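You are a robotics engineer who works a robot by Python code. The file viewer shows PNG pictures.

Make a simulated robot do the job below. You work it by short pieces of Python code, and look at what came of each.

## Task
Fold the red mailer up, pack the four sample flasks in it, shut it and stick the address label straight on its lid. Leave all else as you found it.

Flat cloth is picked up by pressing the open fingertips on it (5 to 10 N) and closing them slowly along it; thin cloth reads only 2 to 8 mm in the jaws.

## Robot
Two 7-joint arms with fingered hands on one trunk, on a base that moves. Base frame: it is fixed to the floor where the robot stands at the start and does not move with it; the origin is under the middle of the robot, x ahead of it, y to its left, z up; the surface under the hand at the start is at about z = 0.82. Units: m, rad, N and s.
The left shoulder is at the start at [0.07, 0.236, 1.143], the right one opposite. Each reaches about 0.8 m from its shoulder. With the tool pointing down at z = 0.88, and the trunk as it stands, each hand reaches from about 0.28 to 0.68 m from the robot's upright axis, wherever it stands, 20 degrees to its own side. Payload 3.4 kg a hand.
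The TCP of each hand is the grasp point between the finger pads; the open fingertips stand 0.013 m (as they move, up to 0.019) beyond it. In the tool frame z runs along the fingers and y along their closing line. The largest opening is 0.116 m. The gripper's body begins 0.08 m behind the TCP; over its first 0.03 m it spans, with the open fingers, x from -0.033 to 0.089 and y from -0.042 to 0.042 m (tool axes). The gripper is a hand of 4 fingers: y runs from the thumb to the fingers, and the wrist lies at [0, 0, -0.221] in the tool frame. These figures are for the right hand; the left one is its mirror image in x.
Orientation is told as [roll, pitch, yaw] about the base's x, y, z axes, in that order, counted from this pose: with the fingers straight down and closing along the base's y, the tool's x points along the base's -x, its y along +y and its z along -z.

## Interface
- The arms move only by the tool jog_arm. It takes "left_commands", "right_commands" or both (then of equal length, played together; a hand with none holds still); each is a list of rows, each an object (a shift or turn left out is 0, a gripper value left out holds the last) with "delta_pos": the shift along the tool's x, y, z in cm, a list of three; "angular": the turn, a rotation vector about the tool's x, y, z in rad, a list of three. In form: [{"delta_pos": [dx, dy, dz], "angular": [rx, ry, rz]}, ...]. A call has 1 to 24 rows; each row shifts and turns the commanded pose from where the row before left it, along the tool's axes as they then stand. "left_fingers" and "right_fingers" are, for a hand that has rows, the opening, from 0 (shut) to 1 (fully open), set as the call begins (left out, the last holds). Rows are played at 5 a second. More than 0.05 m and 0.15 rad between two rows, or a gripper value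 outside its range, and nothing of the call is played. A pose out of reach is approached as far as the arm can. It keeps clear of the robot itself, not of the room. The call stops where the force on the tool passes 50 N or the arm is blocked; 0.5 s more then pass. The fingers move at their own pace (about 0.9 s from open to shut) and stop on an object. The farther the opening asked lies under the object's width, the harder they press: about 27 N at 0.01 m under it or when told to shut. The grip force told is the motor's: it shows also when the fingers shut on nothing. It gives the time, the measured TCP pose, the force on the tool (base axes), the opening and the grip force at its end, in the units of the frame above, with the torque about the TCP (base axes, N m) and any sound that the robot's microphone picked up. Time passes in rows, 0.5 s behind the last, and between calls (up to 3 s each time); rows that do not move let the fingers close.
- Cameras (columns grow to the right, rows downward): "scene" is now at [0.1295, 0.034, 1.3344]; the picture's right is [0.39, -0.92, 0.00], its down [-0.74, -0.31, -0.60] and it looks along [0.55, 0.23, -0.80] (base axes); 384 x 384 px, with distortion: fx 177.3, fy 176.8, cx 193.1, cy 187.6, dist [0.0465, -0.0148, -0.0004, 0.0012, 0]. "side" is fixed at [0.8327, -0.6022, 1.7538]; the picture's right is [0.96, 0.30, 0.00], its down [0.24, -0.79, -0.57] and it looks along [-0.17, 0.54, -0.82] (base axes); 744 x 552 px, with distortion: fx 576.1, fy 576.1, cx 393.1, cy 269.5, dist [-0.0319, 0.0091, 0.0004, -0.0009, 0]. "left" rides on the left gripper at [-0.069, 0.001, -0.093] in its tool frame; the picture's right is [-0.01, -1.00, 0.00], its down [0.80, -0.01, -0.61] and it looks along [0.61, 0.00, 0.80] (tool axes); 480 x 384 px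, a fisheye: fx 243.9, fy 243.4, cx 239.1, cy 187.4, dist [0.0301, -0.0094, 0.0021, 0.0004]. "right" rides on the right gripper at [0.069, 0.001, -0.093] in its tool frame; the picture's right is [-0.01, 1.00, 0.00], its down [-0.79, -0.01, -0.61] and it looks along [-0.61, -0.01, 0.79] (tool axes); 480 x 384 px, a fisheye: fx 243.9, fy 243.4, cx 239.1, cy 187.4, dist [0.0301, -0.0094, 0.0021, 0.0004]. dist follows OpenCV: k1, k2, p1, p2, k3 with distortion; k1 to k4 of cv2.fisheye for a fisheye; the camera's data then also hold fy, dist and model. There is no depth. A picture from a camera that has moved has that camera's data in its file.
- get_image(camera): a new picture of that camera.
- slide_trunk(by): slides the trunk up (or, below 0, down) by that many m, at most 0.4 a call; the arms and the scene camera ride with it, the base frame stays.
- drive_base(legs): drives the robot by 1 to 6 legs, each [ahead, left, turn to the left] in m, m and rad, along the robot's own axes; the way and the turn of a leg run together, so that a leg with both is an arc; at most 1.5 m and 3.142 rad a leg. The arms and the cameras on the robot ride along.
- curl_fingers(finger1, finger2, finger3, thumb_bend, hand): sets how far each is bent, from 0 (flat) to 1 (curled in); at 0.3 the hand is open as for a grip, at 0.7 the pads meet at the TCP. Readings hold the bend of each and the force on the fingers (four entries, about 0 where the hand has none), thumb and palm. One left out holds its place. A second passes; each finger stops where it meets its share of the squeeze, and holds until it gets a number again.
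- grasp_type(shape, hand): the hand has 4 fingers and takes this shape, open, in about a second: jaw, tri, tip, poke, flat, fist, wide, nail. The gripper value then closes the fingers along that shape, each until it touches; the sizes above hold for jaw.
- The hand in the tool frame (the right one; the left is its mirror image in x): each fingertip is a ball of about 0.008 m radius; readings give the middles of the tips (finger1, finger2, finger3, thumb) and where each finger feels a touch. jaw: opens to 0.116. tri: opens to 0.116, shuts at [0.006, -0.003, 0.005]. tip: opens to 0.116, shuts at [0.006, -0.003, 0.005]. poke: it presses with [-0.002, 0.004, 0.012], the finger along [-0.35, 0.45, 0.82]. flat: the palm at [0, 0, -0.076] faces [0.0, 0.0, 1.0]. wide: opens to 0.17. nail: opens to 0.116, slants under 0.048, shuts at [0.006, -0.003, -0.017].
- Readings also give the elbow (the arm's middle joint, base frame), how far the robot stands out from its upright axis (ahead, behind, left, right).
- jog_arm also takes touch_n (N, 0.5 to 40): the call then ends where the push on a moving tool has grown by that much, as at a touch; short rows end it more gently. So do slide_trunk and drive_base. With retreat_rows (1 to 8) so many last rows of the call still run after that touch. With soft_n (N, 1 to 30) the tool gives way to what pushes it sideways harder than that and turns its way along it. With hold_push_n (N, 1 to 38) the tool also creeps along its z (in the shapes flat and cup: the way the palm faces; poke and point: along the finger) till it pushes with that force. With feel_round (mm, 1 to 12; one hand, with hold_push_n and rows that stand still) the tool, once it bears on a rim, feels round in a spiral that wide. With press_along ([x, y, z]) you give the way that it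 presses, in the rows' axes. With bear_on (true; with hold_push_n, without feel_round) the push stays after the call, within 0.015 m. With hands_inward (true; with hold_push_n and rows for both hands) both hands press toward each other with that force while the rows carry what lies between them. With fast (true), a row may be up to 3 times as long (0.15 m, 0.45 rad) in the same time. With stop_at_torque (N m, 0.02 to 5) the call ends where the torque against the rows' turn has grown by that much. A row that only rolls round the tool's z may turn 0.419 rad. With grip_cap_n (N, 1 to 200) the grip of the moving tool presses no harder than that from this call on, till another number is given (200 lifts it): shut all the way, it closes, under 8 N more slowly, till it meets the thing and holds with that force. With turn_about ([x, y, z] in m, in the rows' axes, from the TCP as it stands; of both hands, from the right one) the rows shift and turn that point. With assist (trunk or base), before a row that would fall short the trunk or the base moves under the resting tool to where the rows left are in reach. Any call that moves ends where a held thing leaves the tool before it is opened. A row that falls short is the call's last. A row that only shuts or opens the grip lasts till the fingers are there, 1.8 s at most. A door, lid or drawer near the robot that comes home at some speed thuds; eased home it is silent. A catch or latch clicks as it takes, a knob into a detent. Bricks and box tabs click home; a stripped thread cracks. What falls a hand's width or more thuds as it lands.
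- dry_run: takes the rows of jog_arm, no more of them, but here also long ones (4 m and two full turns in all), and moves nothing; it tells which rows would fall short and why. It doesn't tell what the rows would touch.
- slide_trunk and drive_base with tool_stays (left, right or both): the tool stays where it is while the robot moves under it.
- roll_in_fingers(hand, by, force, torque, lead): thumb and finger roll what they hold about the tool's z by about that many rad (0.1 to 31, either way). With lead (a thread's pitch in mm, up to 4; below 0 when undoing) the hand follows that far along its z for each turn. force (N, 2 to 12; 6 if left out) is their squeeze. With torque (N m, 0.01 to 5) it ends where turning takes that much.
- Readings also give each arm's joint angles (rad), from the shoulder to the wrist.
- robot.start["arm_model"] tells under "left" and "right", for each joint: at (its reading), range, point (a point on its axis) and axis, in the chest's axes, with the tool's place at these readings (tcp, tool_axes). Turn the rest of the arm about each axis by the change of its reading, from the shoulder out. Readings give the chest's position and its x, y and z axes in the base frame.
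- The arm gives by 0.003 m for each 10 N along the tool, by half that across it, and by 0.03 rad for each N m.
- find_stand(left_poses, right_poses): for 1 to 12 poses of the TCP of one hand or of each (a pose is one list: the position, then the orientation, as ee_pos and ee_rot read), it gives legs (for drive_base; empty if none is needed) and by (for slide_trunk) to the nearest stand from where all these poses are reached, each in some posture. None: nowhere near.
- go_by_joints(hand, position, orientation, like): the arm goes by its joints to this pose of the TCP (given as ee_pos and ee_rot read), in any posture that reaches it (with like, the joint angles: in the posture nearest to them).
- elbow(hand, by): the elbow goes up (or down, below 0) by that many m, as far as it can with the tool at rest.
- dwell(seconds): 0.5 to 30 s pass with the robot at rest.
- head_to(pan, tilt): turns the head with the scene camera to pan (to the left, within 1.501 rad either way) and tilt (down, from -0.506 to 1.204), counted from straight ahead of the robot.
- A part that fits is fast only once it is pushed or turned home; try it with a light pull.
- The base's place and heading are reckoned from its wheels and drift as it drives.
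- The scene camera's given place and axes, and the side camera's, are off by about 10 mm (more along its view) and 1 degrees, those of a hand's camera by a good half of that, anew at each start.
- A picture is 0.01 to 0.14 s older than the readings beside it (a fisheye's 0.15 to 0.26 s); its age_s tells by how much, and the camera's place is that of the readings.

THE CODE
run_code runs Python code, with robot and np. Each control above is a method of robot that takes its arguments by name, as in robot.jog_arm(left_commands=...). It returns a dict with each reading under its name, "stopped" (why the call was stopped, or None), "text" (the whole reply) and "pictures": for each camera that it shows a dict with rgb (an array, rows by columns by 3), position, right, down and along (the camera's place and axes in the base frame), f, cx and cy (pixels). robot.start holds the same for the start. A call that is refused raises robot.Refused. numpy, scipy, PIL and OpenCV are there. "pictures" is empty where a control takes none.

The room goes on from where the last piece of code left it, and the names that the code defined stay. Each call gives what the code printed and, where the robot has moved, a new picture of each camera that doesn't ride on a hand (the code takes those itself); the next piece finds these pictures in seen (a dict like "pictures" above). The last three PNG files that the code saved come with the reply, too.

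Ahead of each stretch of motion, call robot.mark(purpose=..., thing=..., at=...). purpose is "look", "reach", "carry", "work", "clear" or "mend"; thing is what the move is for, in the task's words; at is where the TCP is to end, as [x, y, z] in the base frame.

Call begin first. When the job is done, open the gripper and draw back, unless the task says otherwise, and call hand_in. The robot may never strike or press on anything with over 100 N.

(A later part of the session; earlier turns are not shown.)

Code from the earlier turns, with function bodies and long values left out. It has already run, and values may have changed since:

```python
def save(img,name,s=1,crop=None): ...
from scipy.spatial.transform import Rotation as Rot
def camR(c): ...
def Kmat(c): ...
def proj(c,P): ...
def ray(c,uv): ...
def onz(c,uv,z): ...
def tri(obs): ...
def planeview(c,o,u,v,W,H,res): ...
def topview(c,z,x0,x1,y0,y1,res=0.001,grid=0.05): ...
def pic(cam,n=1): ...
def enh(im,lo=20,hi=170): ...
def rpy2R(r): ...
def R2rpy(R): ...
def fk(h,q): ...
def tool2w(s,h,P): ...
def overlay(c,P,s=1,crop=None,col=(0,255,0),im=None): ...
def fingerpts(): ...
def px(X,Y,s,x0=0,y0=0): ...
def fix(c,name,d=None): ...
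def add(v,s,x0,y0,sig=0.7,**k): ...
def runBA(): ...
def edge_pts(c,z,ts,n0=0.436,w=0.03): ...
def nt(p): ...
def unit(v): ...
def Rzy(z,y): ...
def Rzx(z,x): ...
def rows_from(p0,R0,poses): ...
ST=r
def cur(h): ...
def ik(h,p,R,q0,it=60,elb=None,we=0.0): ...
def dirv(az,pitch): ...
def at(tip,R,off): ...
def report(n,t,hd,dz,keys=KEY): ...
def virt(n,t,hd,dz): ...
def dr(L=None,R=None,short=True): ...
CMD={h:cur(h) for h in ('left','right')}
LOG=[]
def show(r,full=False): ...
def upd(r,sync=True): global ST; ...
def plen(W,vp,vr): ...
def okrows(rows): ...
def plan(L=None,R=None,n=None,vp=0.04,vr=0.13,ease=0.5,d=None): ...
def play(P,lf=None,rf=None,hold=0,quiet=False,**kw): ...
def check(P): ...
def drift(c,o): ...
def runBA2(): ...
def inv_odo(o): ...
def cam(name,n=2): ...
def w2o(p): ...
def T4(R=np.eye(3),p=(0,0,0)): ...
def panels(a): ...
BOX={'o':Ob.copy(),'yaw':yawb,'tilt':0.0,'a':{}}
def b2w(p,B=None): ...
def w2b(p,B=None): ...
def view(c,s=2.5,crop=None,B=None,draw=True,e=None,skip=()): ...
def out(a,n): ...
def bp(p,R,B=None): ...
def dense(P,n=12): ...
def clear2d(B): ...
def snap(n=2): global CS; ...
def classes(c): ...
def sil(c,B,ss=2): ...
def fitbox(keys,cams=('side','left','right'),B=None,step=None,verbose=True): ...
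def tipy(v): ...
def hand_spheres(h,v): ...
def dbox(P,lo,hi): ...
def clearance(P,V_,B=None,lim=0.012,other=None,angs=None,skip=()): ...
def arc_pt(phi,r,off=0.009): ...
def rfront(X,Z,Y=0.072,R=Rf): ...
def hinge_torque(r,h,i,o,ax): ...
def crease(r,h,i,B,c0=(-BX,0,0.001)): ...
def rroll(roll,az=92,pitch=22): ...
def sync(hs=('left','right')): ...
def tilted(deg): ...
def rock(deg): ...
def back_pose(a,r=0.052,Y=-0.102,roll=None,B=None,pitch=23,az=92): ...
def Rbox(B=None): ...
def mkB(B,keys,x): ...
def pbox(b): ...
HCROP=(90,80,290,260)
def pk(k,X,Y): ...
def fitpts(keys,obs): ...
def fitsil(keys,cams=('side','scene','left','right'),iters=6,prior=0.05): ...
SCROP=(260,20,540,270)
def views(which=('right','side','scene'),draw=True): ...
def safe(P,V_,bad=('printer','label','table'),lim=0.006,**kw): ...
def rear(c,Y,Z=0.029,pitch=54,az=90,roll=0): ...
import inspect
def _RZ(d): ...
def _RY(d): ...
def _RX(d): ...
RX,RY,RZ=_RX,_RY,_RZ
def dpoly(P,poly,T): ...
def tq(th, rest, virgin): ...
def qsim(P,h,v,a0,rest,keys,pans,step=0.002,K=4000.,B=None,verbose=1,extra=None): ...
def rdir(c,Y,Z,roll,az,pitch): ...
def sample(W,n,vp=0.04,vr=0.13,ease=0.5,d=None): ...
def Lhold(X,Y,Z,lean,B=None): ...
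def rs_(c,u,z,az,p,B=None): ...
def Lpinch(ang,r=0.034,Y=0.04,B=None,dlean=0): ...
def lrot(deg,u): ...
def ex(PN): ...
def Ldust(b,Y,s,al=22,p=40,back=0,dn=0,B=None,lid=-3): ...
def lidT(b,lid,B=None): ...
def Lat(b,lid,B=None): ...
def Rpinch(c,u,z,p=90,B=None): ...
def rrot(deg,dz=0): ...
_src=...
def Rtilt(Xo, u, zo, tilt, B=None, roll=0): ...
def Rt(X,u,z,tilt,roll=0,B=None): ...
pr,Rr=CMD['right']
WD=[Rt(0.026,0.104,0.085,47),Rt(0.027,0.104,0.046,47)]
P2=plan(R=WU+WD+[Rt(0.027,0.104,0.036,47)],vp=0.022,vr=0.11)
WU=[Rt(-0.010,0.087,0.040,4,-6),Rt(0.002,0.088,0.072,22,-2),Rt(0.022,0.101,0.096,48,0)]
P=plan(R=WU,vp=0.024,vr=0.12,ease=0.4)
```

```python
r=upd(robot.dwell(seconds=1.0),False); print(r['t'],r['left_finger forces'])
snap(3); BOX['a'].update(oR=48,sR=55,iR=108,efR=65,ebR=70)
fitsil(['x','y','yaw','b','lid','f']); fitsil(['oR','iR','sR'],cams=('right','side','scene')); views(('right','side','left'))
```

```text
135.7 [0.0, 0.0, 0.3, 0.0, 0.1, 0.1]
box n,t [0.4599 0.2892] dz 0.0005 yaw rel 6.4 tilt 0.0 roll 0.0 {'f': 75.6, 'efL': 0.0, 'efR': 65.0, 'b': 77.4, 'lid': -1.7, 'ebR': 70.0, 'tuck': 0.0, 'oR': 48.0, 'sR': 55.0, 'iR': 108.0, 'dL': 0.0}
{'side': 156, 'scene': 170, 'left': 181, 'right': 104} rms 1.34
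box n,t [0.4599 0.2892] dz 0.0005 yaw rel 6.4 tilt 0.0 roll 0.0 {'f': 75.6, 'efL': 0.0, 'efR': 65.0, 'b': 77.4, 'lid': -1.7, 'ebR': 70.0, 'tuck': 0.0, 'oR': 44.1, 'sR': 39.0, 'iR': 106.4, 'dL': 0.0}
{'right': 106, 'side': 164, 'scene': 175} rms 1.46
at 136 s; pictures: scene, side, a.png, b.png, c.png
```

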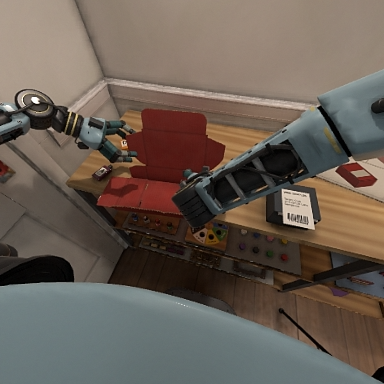

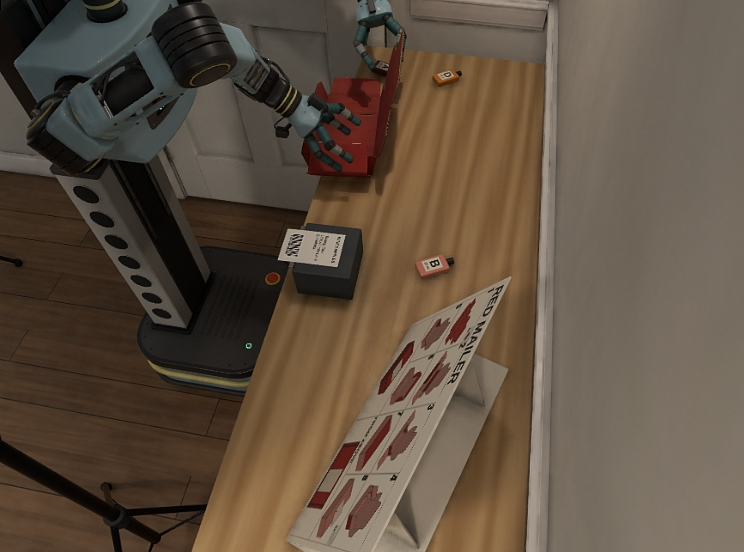

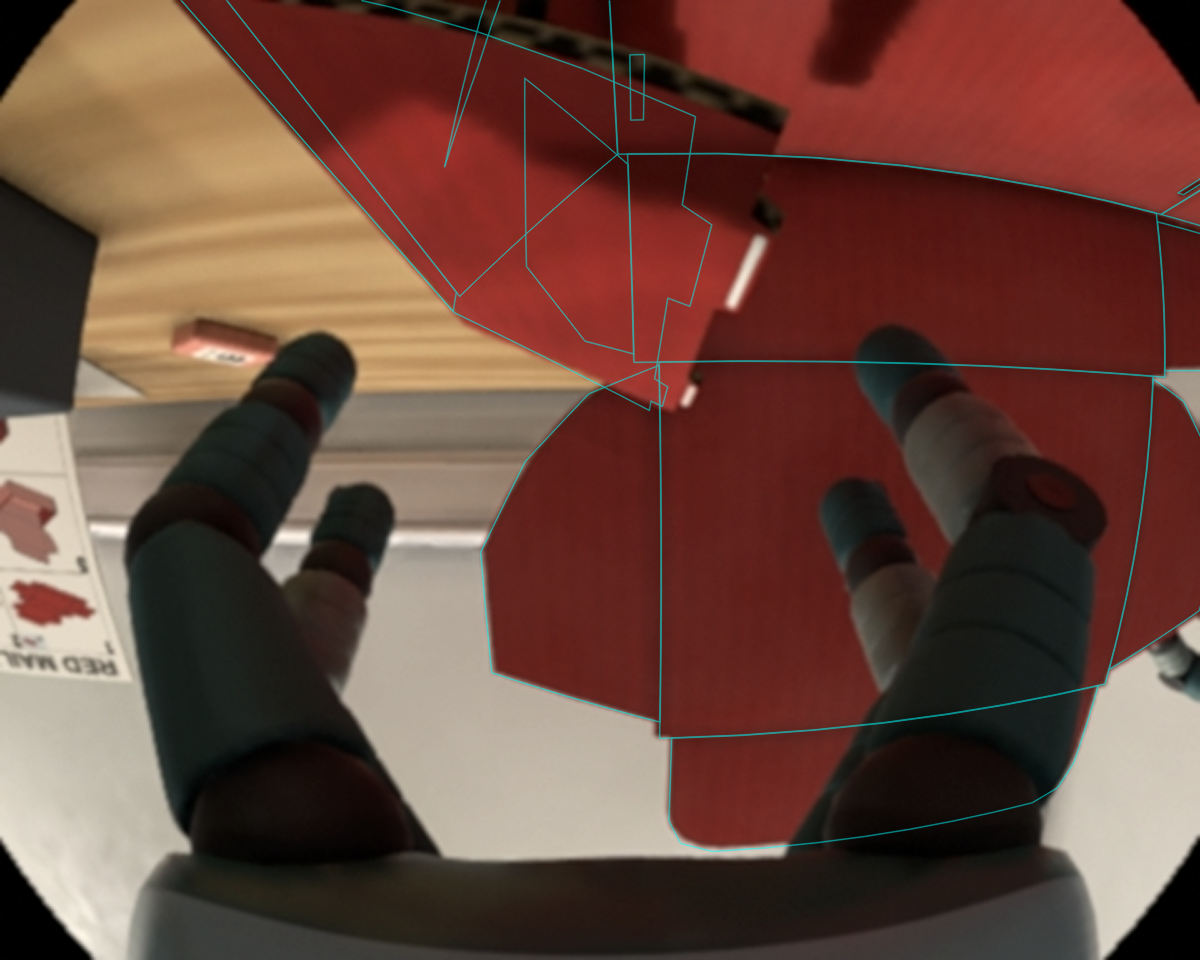

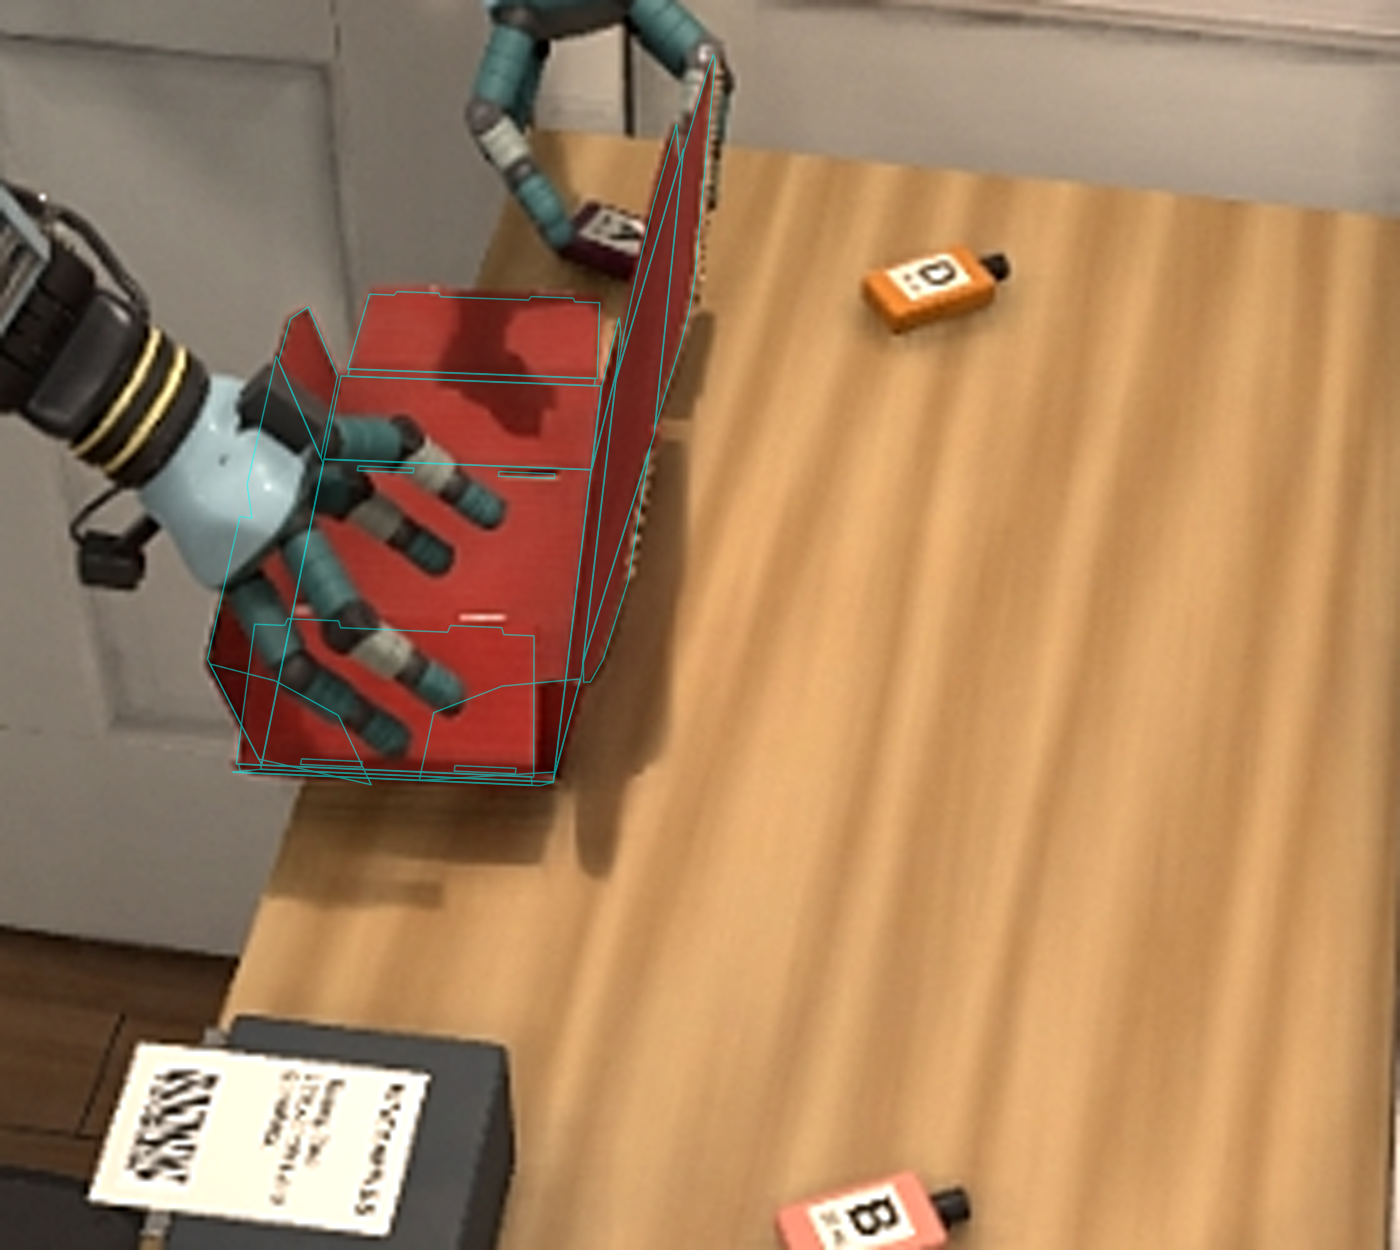

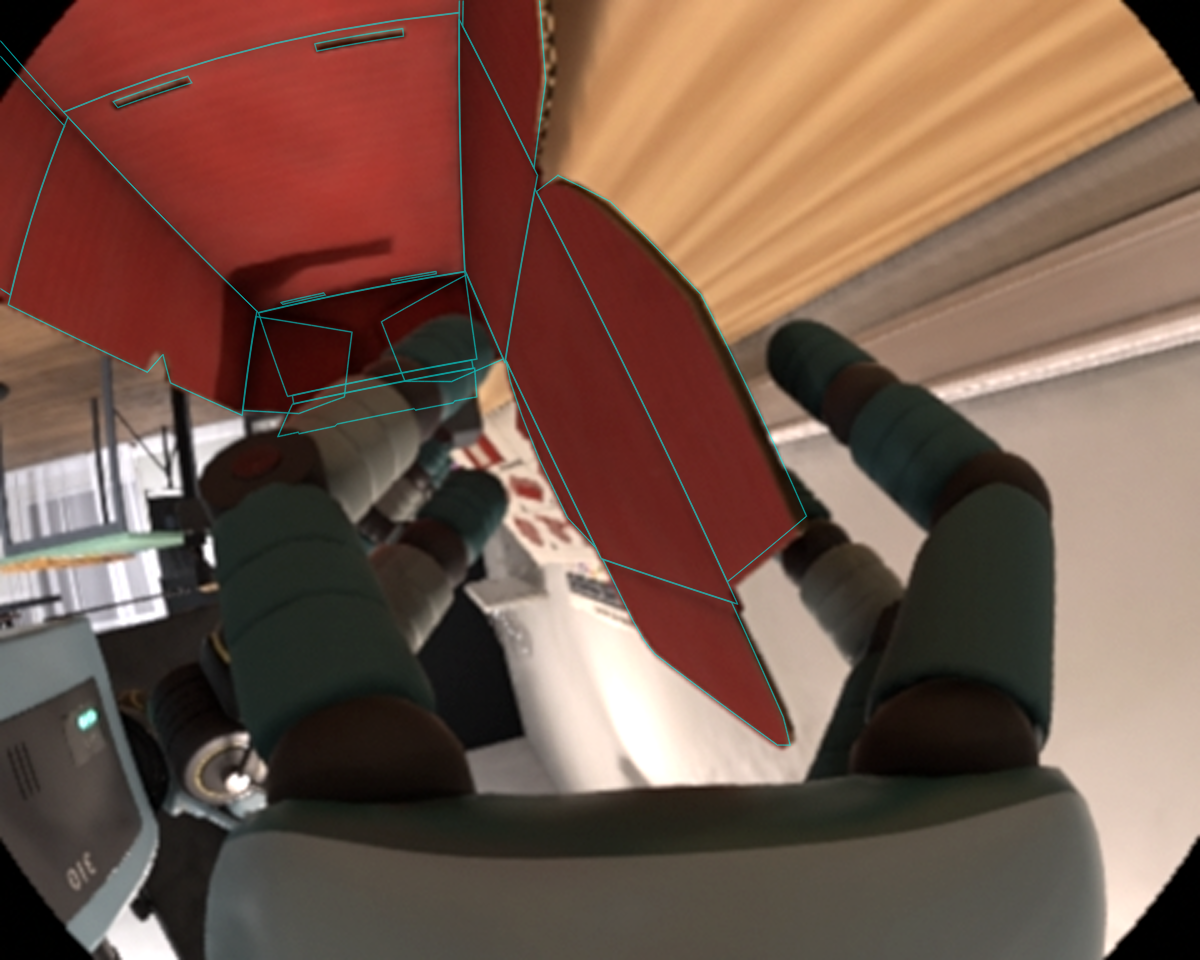

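```python
snap()
out(view(CS['side'],1.6,draw=False),'a.png')
out(view(CS['side'],5,SCROP,e=(0,150),draw=False),'b.png')
out(view(CS['scene'],6,HCROP,e=(0,200),draw=False),'c.png')
print(SCROP,HCROP)
show(ST,True)
for k,(P,T) in panels(dict(BOX['a'],f=0,b=0,lid=0,efR=0,ebR=0,oR=0,sR=0,iR=0)).items(): print(k,np.round(P[:,:2],4).tolist())
```

```text
(260, 20, 540, 270) (90, 80, 290, 260)
t: 135.7
left_ee_pos: [0.4713, 0.487, 0.9647]
left_ee_rot: [-0.322, 0.848, 1.745]
left_wrist_force: [1.2, 0.1, -0.4]
left_mean force: [-0.17, 0.15, -0.09]
left_moment: [-0.01, 0.02, 0.01]
left_finger_gap: 0.0529
left_grasp_force: 0.0
left_shape: jaw
left_bend: [0.52, 0.52, 0.52, 0.52]
left_finger forces: [0.0, 0.0, 0.3, 0.0, 0.1, 0.1]
left_fingertips: [[-0.019, 0.0343, 0.0054], [0.0187, 0.0339, 0.0044], [0.0191, -0.0341, 0.0048], [-0.019, -0.0348, 0.0055]]
left_joint angles: [0.716, 1.566, -0.833, 1.836, -0.813, 0.935, 0.155]
left_elbow: [0.0701, 0.6451, 1.1368]
right_ee_pos: [0.4665, 0.2397, 0.9212]
right_ee_rot: [-0.002, -0.842, 0.182]
right_wrist_force: [0.2, 0.7, 0.0]
right_mean force: [0.05, 0.04, 0.11]
right_moment: [-0.02, 0.01, 0.01]
right_finger_gap: 0.0946
right_grasp_force: 0.1
right_shape: jaw
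right_bend: [0.37, 0.37, 0.37, 0.37]
right_finger forces: [0.0, 0.0, 0.0, 0.1, 0.1, 0.0]
right_fingertips: [[0.02, 0.0558, 0.0047], [-0.019, 0.0565, 0.0046], [-0.019, -0.055, 0.0043], [0.0199, -0.0544, 0.0038]]
right_joint angles: [2.187, -0.164, -2.175, 2.018, 1.059, -1.154, 0.75]
right_elbow: [0.3505, -0.0035, 1.2838]
trunk travel left (down, up): [-0.65, 0.29]
robot x, y, heading: [0.0325, 0.1302, 0.122]
stands out: [0.526, 0.263, 0.569, 0.294]
chest position: [0.0377, 0.1301, 1.1436]
chest axes: [[0.9924, 0.1229, -0.0022], [-0.1229, 0.9924, -0.0019], [0.0019, 0.0022, 1.0]]
head pan, tilt: [0.25, 0.951]
base [[-0.066, -0.1066], [0.066, -0.1066], [0.066, 0.1066], [-0.066, 0.1066]]
f [[-0.066, 0.1036], [-0.131, 0.1036], [-0.131, 0.011], [-0.1205, 0.0], [-0.131, -0.011], [-0.131, -0.1036], [-0.066, -0.1036]]
b [[0.066, -0.1036], [0.1305, -0.1036], [0.1305, 0.1036], [0.066, 0.1036]]
efL [[-0.0695, 0.1036], [-0.0695, 0.1666], [-0.112, 0.1666], [-0.126, 0.1386], [-0.128, 0.1036]]
efR [[-0.0695, -0.1036], [-0.0695, -0.1666], [-0.112, -0.1666], [-0.126, -0.1386], [-0.128, -0.1036]]
ebL [[0.0695, 0.1036], [0.0695, 0.1666], [0.112, 0.1666], [0.126, 0.1386], [0.128, 0.1036]]
ebR [[0.0695, -0.1036], [0.0695, -0.1666], [0.112, -0.1666], [0.126, -0.1386], [0.128, -0.1036]]
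lid [[0.1305, -0.0962], [0.2585, -0.0962], [0.2585, 0.0962], [0.1305, 0.0962]]
tuck [[0.2585, -0.092], [0.2985, -0.092], [0.3115, -0.087], [0.317, -0.074], [0.317, 0.074], [0.3115, 0.087], [0.2985, 0.092], [0.2585, 0.092]]
dL [[0.1315, 0.0962], [0.1395, 0.1172], [0.1595, 0.1372], [0.1885, 0.1532], [0.232, 0.1532], [0.2515, 0.0962]]
oL [[0.066, 0.1066], [0.066, 0.1711], [-0.066, 0.1711], [-0.066, 0.1066]]
sL [[0.0625, 0.1711], [0.0625, 0.1769], [-0.0625, 0.1769], [-0.0625, 0.1711]]
iL [[0.0635, 0.1769], [0.06, 0.2384], [0.047, 0.2384], [0.046, 0.2414], [0.024, 0.2414], [0.023, 0.2384], [-0.023, 0.2384], [-0.024, 0.2414], [-0.046, 0.2414], [-0.047, 0.2384], [-0.06, 0.2384], [-0.0635, 0.1769]]
slot1L [[0.021, 0.099], [0.0485, 0.099], [0.0485, 0.1025], [0.021, 0.1025]]
slot-1L [[-0.021, 0.099], [-0.0485, 0.099], [-0.0485, 0.1025], [-0.021, 0.1025]]
dR [[0.1315, -0.0962], [0.1395, -0.1172], [0.1595, -0.1372], [0.1885, -0.1532], [0.232, -0.1532], [0.2515, -0.0962]]
oR [[-0.066, -0.1066], [-0.066, -0.1711], [0.066, -0.1711], [0.066, -0.1066]]
sR [[-0.0625, -0.1711], [-0.0625, -0.1769], [0.0625, -0.1769], [0.0625, -0.1711]]
iR [[-0.0635, -0.1769], [-0.06, -0.2384], [-0.047, -0.2384], [-0.046, -0.2414], [-0.024, -0.2414], [-0.023, -0.2384], [0.023, -0.2384], [0.024, -0.2414], [0.046, -0.2414], [0.047, -0.2384], [0.06, -0.2384], [0.0635, -0.1769]]
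slot1R [[0.021, -0.099], [0.0485, -0.099], [0.0485, -0.1025], [0.021, -0.1025]]
slot-1R [[-0.021, -0.099], [-0.0485, -0.099], [-0.0485, -0.1025], [-0.021, -0.1025]]
at 136 s; pictures: a.png, b.png, c.png
```

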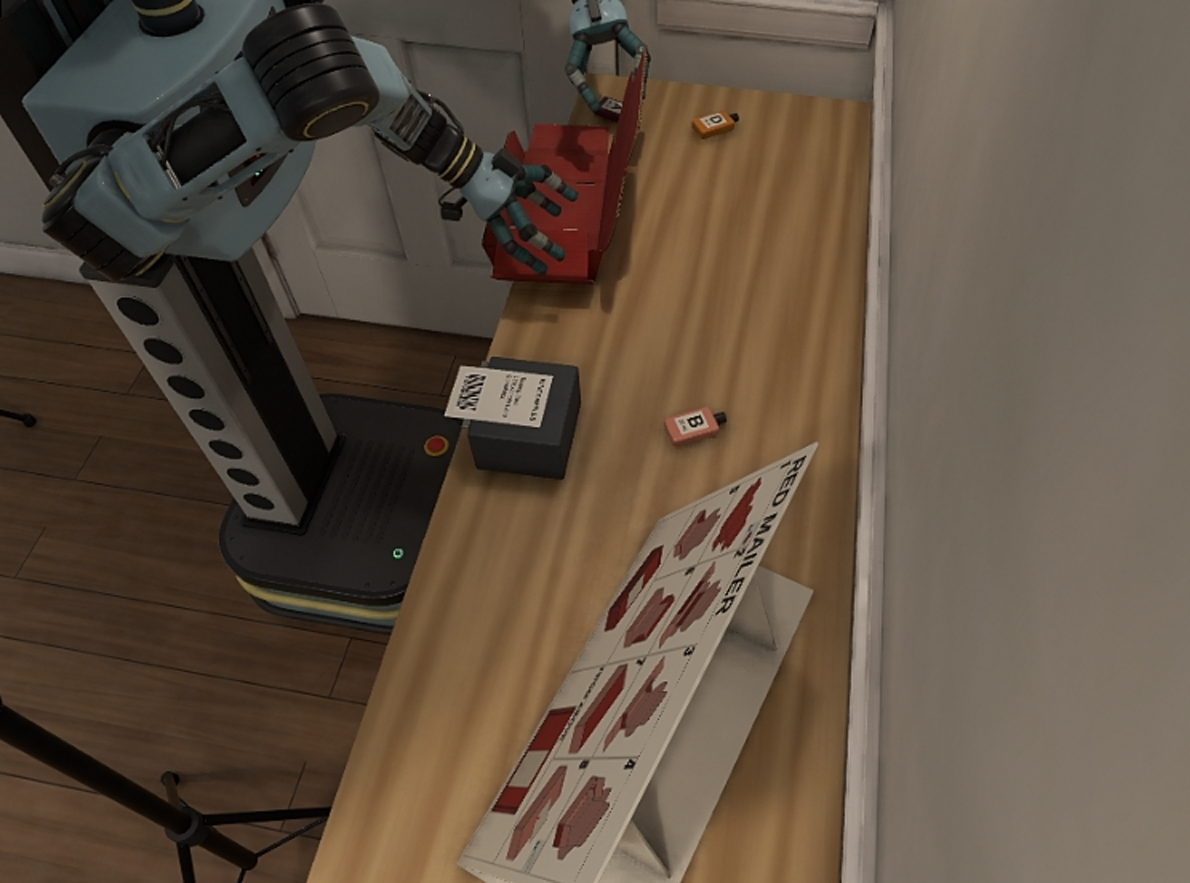

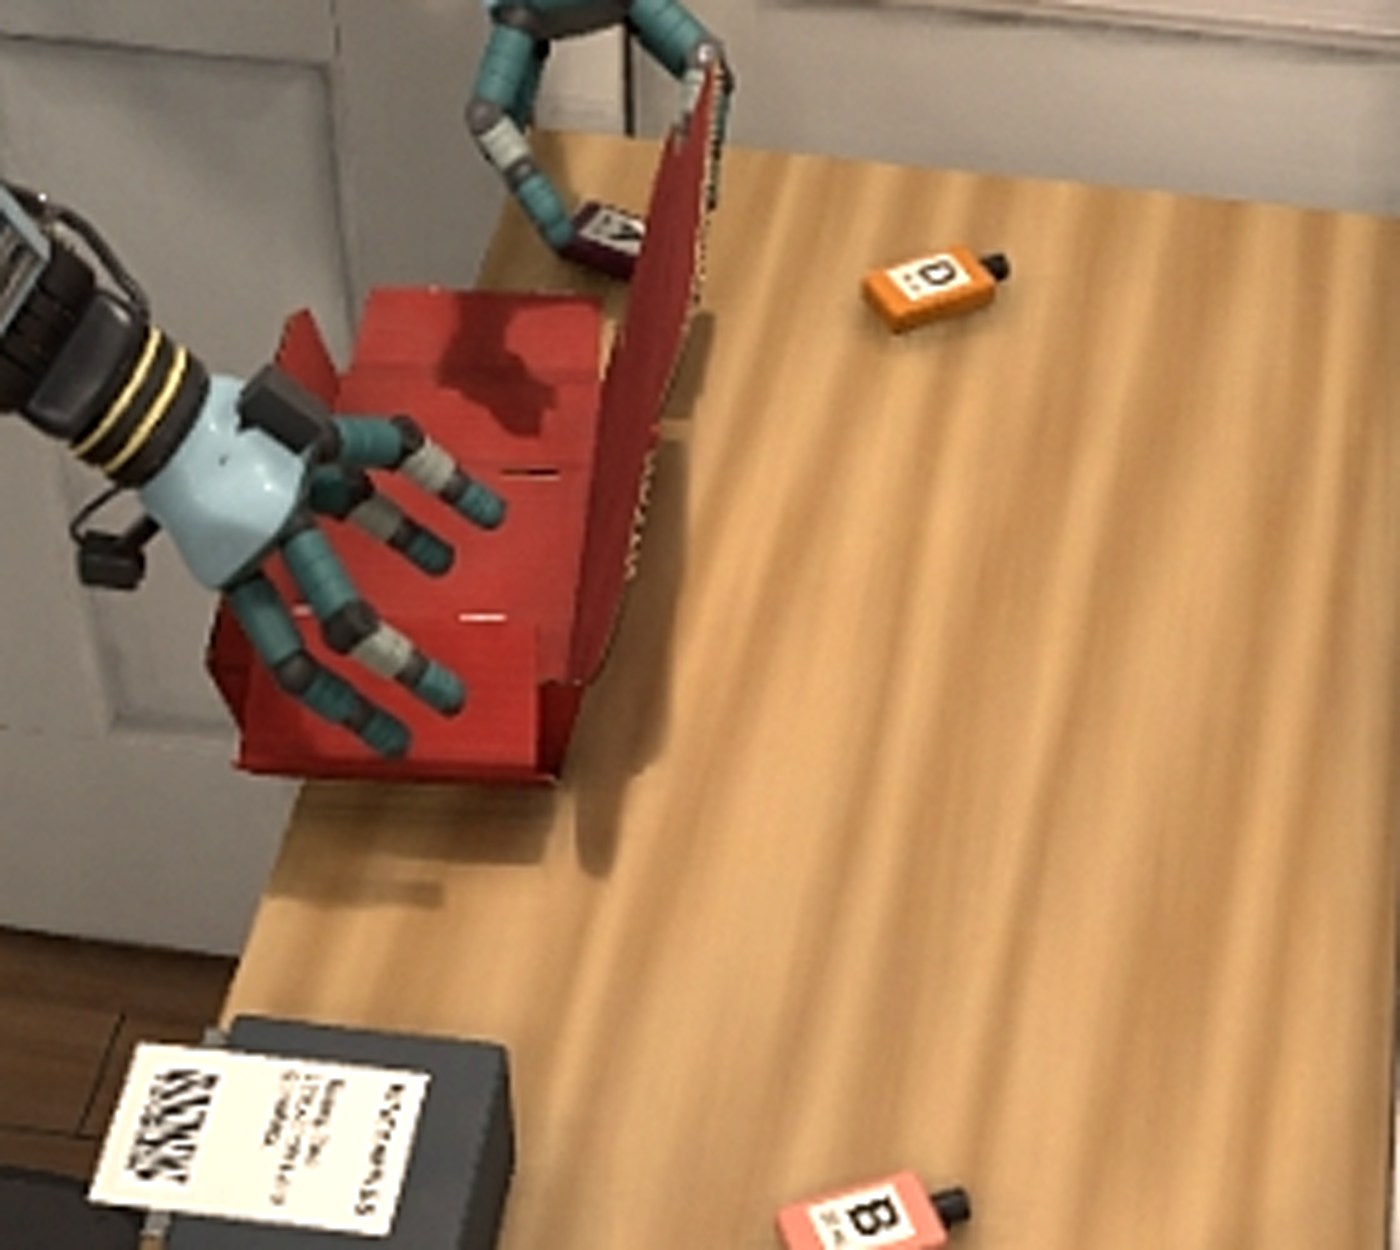

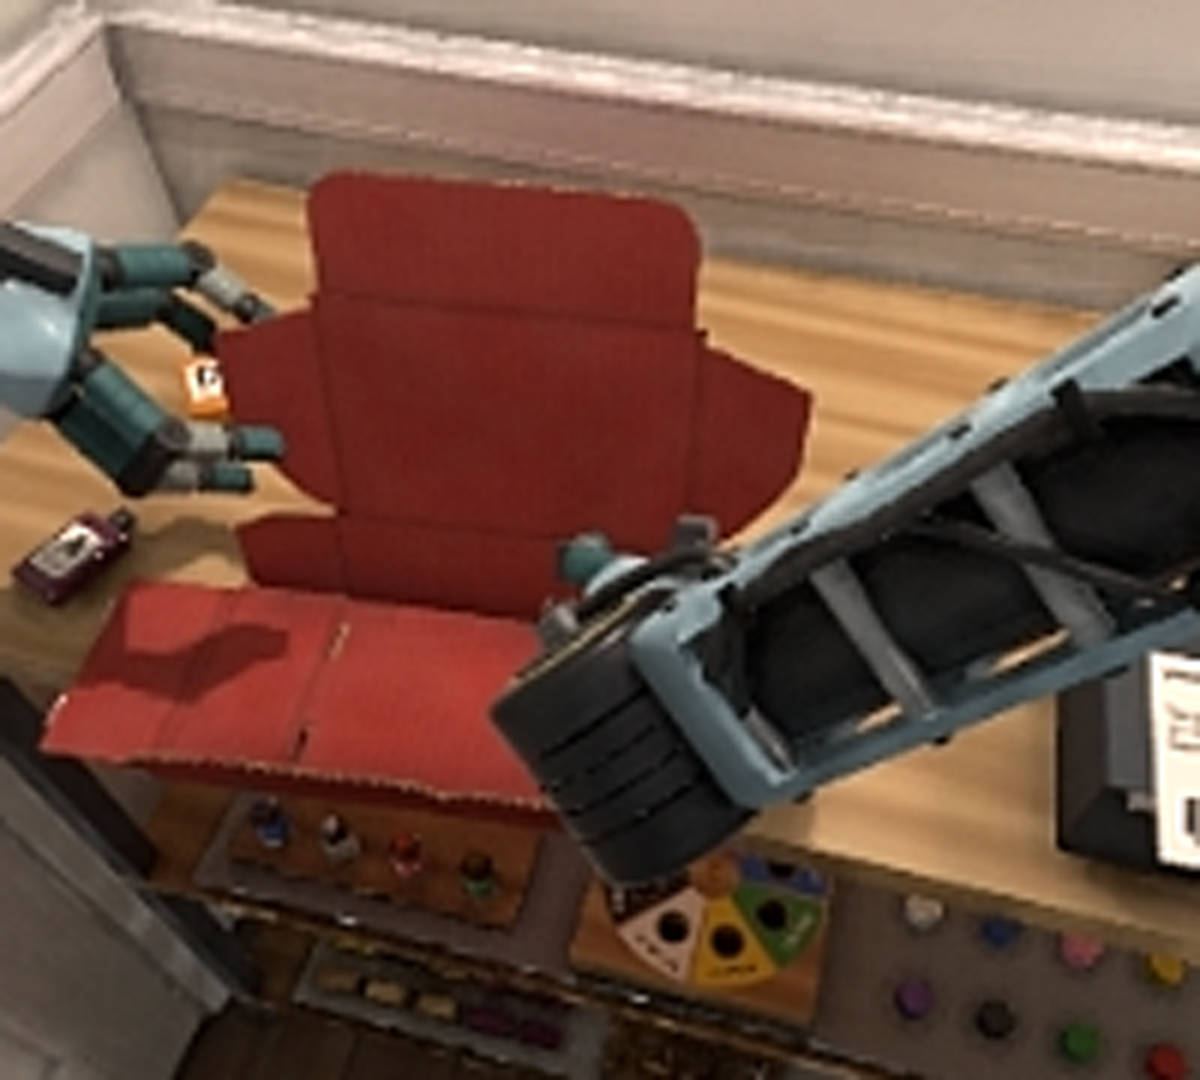

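```python
print(len(LOG))
for r in LOG[-22:]:
    p=w2b(r['right_ee_pos']); R=Rbox().T@rpy2R(r['right_ee_rot']); F=np.array(r.get('right_mean force',r['right_wrist_force']))@Rbox()
    tips=w2b(tool2w(r,'right',np.array(r['right_fingertips'])))
    print('t%.1f'%r['t'],'tcp',(p*1000).round(1),'z',R[:,2].round(2),'F',F.round(1),'gap %.1f'%(r['right_finger_gap']*1000),'g',r['right_grasp_force'],'ff',r['right_finger forces'],r['stopped'])
    print('     tips',(tips*1000).round(0).astype(int).tolist(),r['right_bend'])
out(view(CS['right'],2.5,e=(0,200),draw=False),'a.png'); out(view(CS['left'],2.5,e=(0,200),draw=False),'b.png')
```

```text
64
t94.1 tcp [-115.8 -260.1  -73.7] z [ 0.47  0.83 -0.3 ] F [-0.6 -0.9 -0.4] gap 35.4 g 0.0 ff [0.0, 0.0, 0.1, 0.1, 0.0, 0.0] None
     tips [[-126, -239, -50], [-92, -258, -52], [-101, -272, -99], [-134, -254, -100]] [0.58, 0.58, 0.58, 0.58]
t99.0 tcp [-115.8 -260.1  -73.5] z [ 0.47  0.83 -0.31] F [ 0.  -0.1 -0.1] gap 35.4 g 0.0 ff [0.0, 0.0, 0.0, 0.0, 0.0, 0.1] None
     tips [[-126, -239, -50], [-92, -258, -51], [-101, -272, -99], [-134, -254, -100]] [0.58, 0.58, 0.58, 0.58]
t100.6 tcp [ -97.4 -205.9  -77. ] z [ 0.47  0.83 -0.3 ] F [ 0.2 -0.4 -0.3] gap 35.4 g 0.1 ff [0.1, 0.0, 0.1, 0.0, 0.0, 0.0] None
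     tips [[-107, -185, -53], [-74, -204, -55], [-82, -218, -103], [-116, -199, -103]] [0.58, 0.58, 0.58, 0.58]
t103.2 tcp [ -45.7 -139.2   91. ] z [ 0.22  0.81 -0.55] F [-5.1 -1.4 -1.8] gap 35.3 g 0.1 ff [6.0, 0.6, 0.1, 0.0, 0.0, 0.0] None
     tips [[-60, -120, 107], [-23, -126, 111], [-30, -154, 67], [-67, -144, 67]] [0.61, 0.57, 0.58, 0.58]
t105.1 tcp [ -27.6 -138.8   96.8] z [ 0.05  0.76 -0.64] F [-11.2  -1.3   3.7] gap 35.8 g 0.1 ff [12.8, 0.0, 0.0, 0.0, 0.0, 0.0] None
     tips [[-45, -116, 114], [-7, -119, 114], [-9, -153, 74], [-48, -151, 74]] [0.56, 0.58, 0.58, 0.58]
t106.5 tcp [ -75.2 -143.5   96.2] z [-0.09  0.76 -0.65] F [ 0.3 -0.6  0.1] gap 35.6 g 0.1 ff [0.1, 0.8, 0.0, 0.0, 0.1, 0.0] None
     tips [[-96, -126, 113], [-58, -122, 113], [-55, -154, 74], [-93, -159, 73]] [0.58, 0.59, 0.58, 0.58]
t108.0 tcp [ -10.8 -140.7   96.9] z [-0.07  0.73 -0.68] F [-0.8 -0.2 -0.1] gap 35.6 g 0.0 ff [0.0, 0.8, 0.0, 0.1, 0.1, 0.0] None
     tips [[-31, -122, 113], [7, -118, 113], [10, -153, 75], [-29, -157, 75]] [0.58, 0.58, 0.58, 0.58]
t110.0 tcp [ -8.1 -93.4  81.1] z [ 0.02  0.34 -0.94] F [-3.2 -8.1 23.5] gap 36.5 g 5.5 ff [11.5, 8.7, 5.5, 0.0, 4.5, 0.0] None
     tips [[-27, -66, 87], [12, -67, 87], [10, -116, 69], [-28, -115, 69]] [0.57, 0.57, 0.58, 0.58]
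t112.3 tcp [ -7.6 -93.2  80.4] z [ 0.02  0.33 -0.94] F [ 1.3 -1.3  2.5] gap 36.1 g 0.1 ff [2.0, 0.1, 0.0, 0.1, 0.0, 0.0] stopped in row 9 (right hand): the held thing left the tool; the commanded pose is now the measured one
     tips [[-26, -67, 86], [12, -68, 85], [11, -116, 68], [-27, -114, 68]] [0.58, 0.58, 0.58, 0.58]
t115.1 tcp [ -8.2 -92.3  81. ] z [ 0.02  0.33 -0.94] F [ 0.1 -0.2  3.6] gap 35.4 g 0.0 ff [0.1, 2.8, 0.0, 0.0, 0.0, 0.0] None
     tips [[-26, -66, 85], [12, -67, 85], [10, -115, 69], [-28, -114, 69]] [0.58, 0.58, 0.58, 0.58]
t118.2 tcp [ -8.2 -92.3  81.2] z [ 0.02  0.33 -0.94] F [-0.3 -0.6  2.7] gap 34.9 g 0.1 ff [3.0, 0.0, 0.0, 0.0, 0.1, 0.0] None
     tips [[-26, -66, 85], [12, -68, 85], [10, -115, 69], [-28, -114, 69]] [0.58, 0.58, 0.58, 0.58]
t120.9 tcp [ -8.2 -92.2  80.8] z [ 0.02  0.33 -0.94] F [0.5 0.4 2.2] gap 34.9 g 0.1 ff [0.1, 2.3, 0.2, 0.1, 0.1, 0.0] None
     tips [[-26, -67, 86], [12, -67, 85], [10, -115, 69], [-28, -114, 69]] [0.58, 0.58, 0.58, 0.58]
t122.5 tcp [-12.1 -92.8  35.2] z [ 0.01  0.09 -1.  ] F [0.2 1.6 2.6] gap 36.6 g 0.1 ff [0.8, 1.7, 0.1, 0.0, 0.1, 0.0] None
     tips [[-28, -64, 34], [9, -68, 34], [5, -119, 29], [-33, -115, 29]] [0.58, 0.58, 0.58, 0.58]
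t124.2 tcp [-11.7 -99.3  38.5] z [ 0.01  0.01 -1.  ] F [0.3 0.9 0.4] gap 17.0 g 16.3 ff [5.0, 4.2, 6.9, 0.0, 4.9, 0.1] None
     tips [[-28, -77, 36], [9, -80, 35], [7, -109, 36], [-31, -105, 37]] [0.61, 0.61, 0.7, 0.68]
t125.3 tcp [-11.9 -99.3  38.5] z [ 0.    0.01 -1.  ] F [-1.2 -4.  -0. ] gap 11.8 g 27.0 ff [18.5, 16.3, 20.8, 0.0, 17.8, 0.1] None
     tips [[-29, -81, 36], [8, -86, 36], [6, -105, 37], [-31, -101, 37]] [0.65, 0.66, 0.73, 0.78]
t126.4 tcp [-12.9 -99.4  34. ] z [ 0.01  0.02 -1.  ] F [-0.5 -3.1  7.6] gap 12.1 g 27.2 ff [19.7, 18.3, 21.6, 0.0, 20.1, 0.1] None
     tips [[-30, -82, 32], [7, -87, 32], [5, -106, 32], [-32, -101, 33]] [0.65, 0.66, 0.73, 0.78]
t128.2 tcp [-13.1 -99.6  25.2] z [ 0.01  0.02 -1.  ] F [-1.4 -4.5 13.8] gap 12.1 g 9.3 ff [4.4, 3.9, 7.2, 0.0, 5.1, 0.1] None
     tips [[-30, -81, 23], [7, -85, 23], [5, -106, 23], [-33, -102, 23]] [0.65, 0.65, 0.72, 0.76]
t128.7 tcp [-11.7 -99.5  24.7] z [ 0.01  0.02 -1.  ] F [-1. -4. 12.] gap 13.5 g 26.8 ff [19.7, 18.6, 22.6, 0.0, 19.9, 0.1] None
     tips [[-29, -82, 23], [8, -87, 24], [6, -105, 24], [-31, -100, 23]] [0.65, 0.66, 0.73, 0.79]
t130.2 tcp [-12.3 -97.4  25.7] z [-0.02 -0.18 -0.98] F [0.6 0.1 9.1] gap 13.6 g 27.0 ff [22.3, 22.6, 22.7, 0.0, 21.6, 0.0] None
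     tips [[-29, -80, 22], [8, -85, 22], [6, -104, 24], [-31, -100, 25]] [0.66, 0.67, 0.72, 0.78]
t132.5 tcp [-11.4 -98.   27.8] z [-0.02 -0.19 -0.98] F [0.  0.4 0.4] gap 41.6 g 0.1 ff [0.1, 0.7, 0.0, 0.0, 0.4, 0.1] None
     tips [[-29, -67, 17], [10, -71, 17], [5, -129, 29], [-32, -126, 29]] [0.55, 0.55, 0.56, 0.56]
t134.7 tcp [  19.9 -110.2   99.4] z [ 0.74 -0.04 -0.67] F [0.6 0.6 1.1] gap 94.6 g 0.1 ff [0.0, 0.0, 0.0, 0.0, 0.1, 0.0] None
     tips [[13, -54, 81], [39, -55, 111], [33, -166, 111], [7, -164, 82]] [0.37, 0.37, 0.37, 0.37]
t135.7 tcp [  20.  -110.4   99.4] z [ 0.74 -0.04 -0.67] F [0.1 0.  0.1] gap 94.6 g 0.1 ff [0.0, 0.0, 0.0, 0.1, 0.1, 0.0] None
     tips [[13, -54, 81], [39, -55, 110], [33, -166, 111], [7, -164, 82]] [0.37, 0.37, 0.37, 0.37]
at 136 s; pictures: a.png, b.png
```

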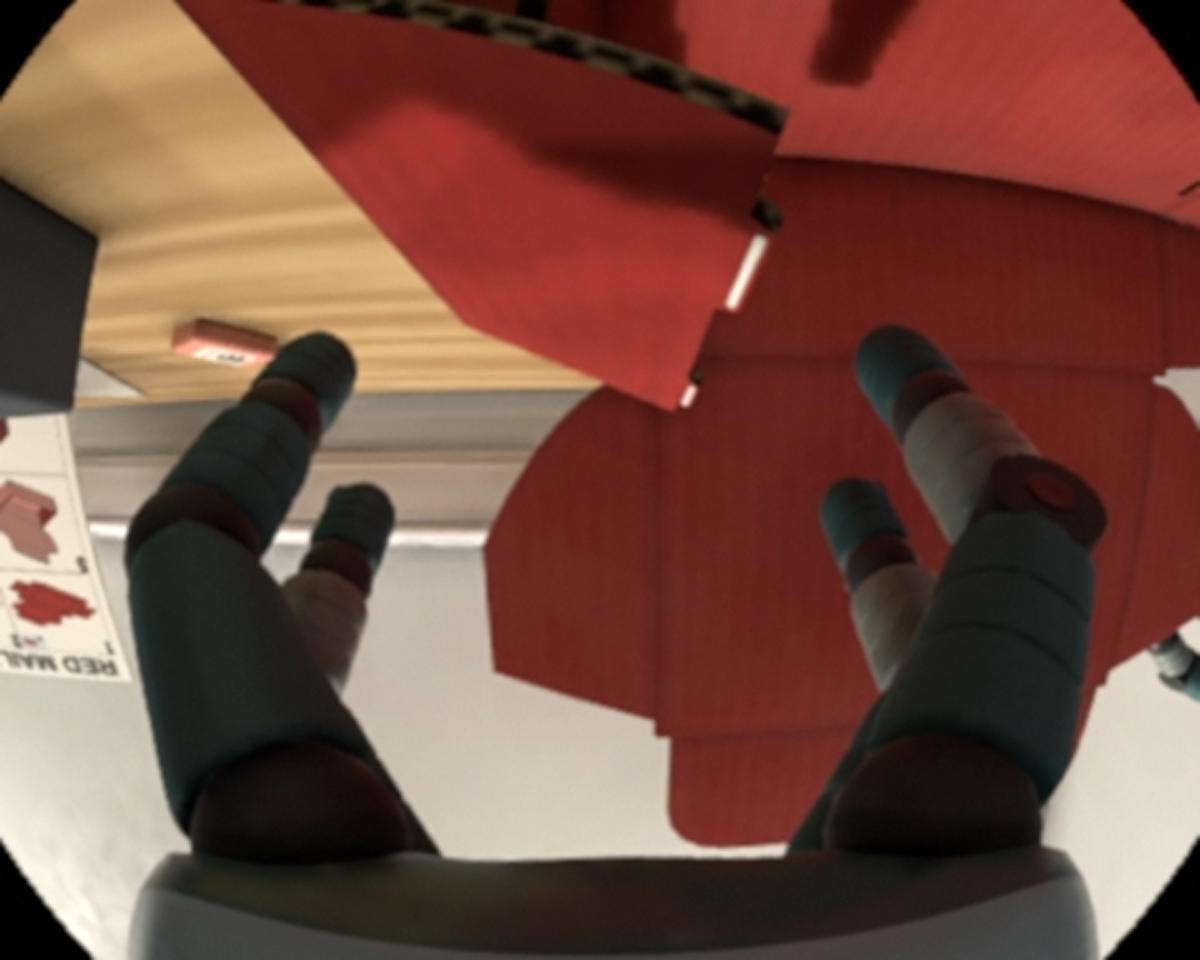

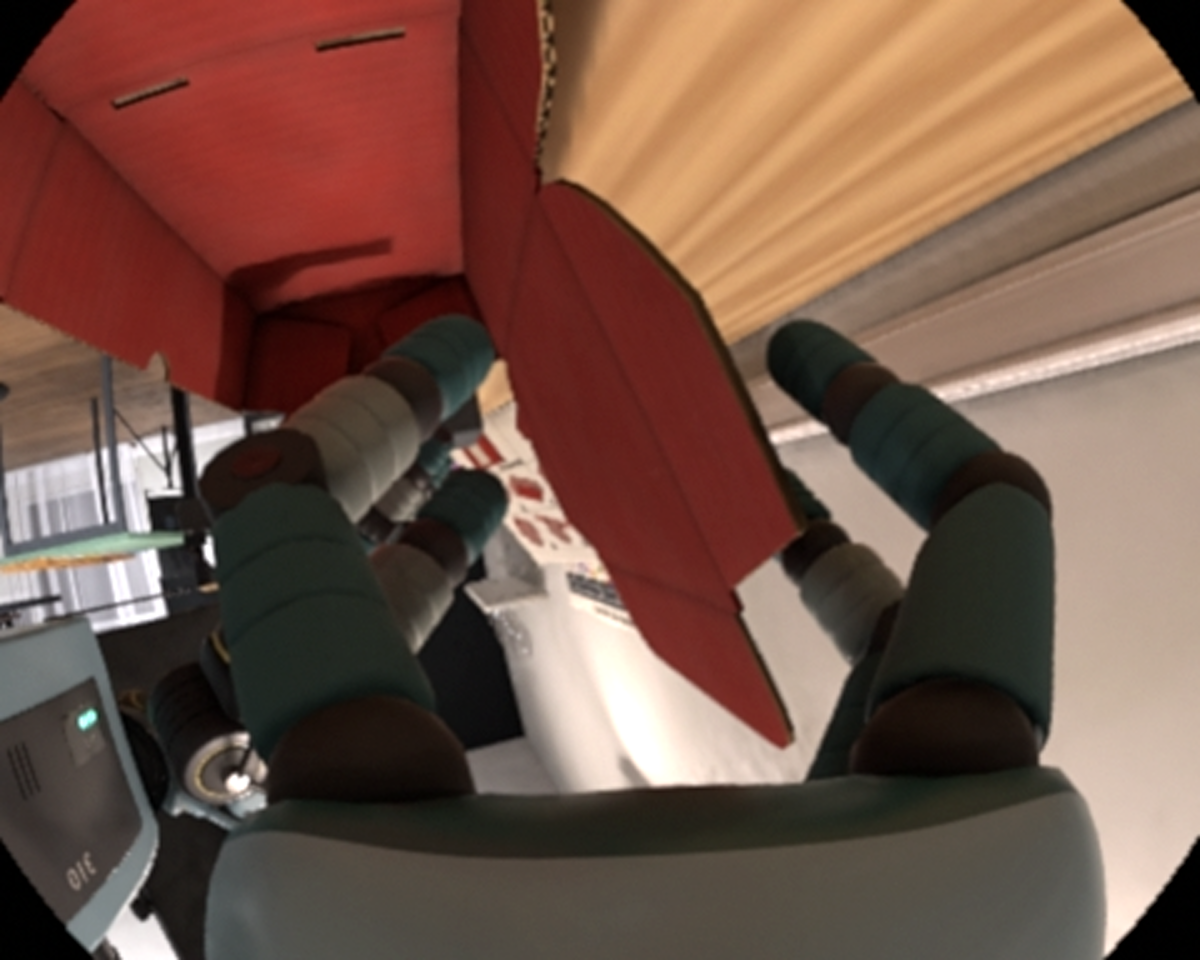

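```python
fitsil(['x','y','yaw','b','lid','f'])
pL,RLc=cur('left')
for b in (88,84,80,77,74,70):
    p,R=Ldust(b,0.130,0.138,al=25,p=38,lid=BOX['a']['lid']); print(b,((pL-p)@Rbox()*1000).round(1),'deg %.1f'%np.degrees(Rot.from_matrix(R.T@RLc).magnitude()))
out(view(CS['side'],9,(300,130,420,210),e=(0,150)),'a.png'); out(view(CS['right'],2.5,e=(0,200)),'b.png'); out(view(CS['left'],2.5,e=(0,200)),'c.png')
```

```text
box n,t [0.4602 0.2899] dz 0.0005 yaw rel 6.3 tilt 0.0 roll 0.0 {'f': 74.9, 'efL': 0.0, 'efR': 65.0, 'b': 77.7, 'lid': -2.0, 'ebR': 70.0, 'tuck': 0.0, 'oR': 44.1, 'sR': 39.0, 'iR': 106.4, 'dL': 0.0}
{'side': 152, 'scene': 180, 'left': 182, 'right': 102} rms 1.24
88 [ 9.1 -5.   0.9] deg 5.3
84 [-0.8 -5.   1.7] deg 8.4
80 [-10.5  -5.    3.1] deg 12.1
77 [-17.7  -5.    4.7] deg 14.9
74 [-24.9  -5.    6.6] deg 17.8
70 [-34.2  -5.    9.7] deg 21.7
at 136 s; pictures: a.png, b.png, c.png
```

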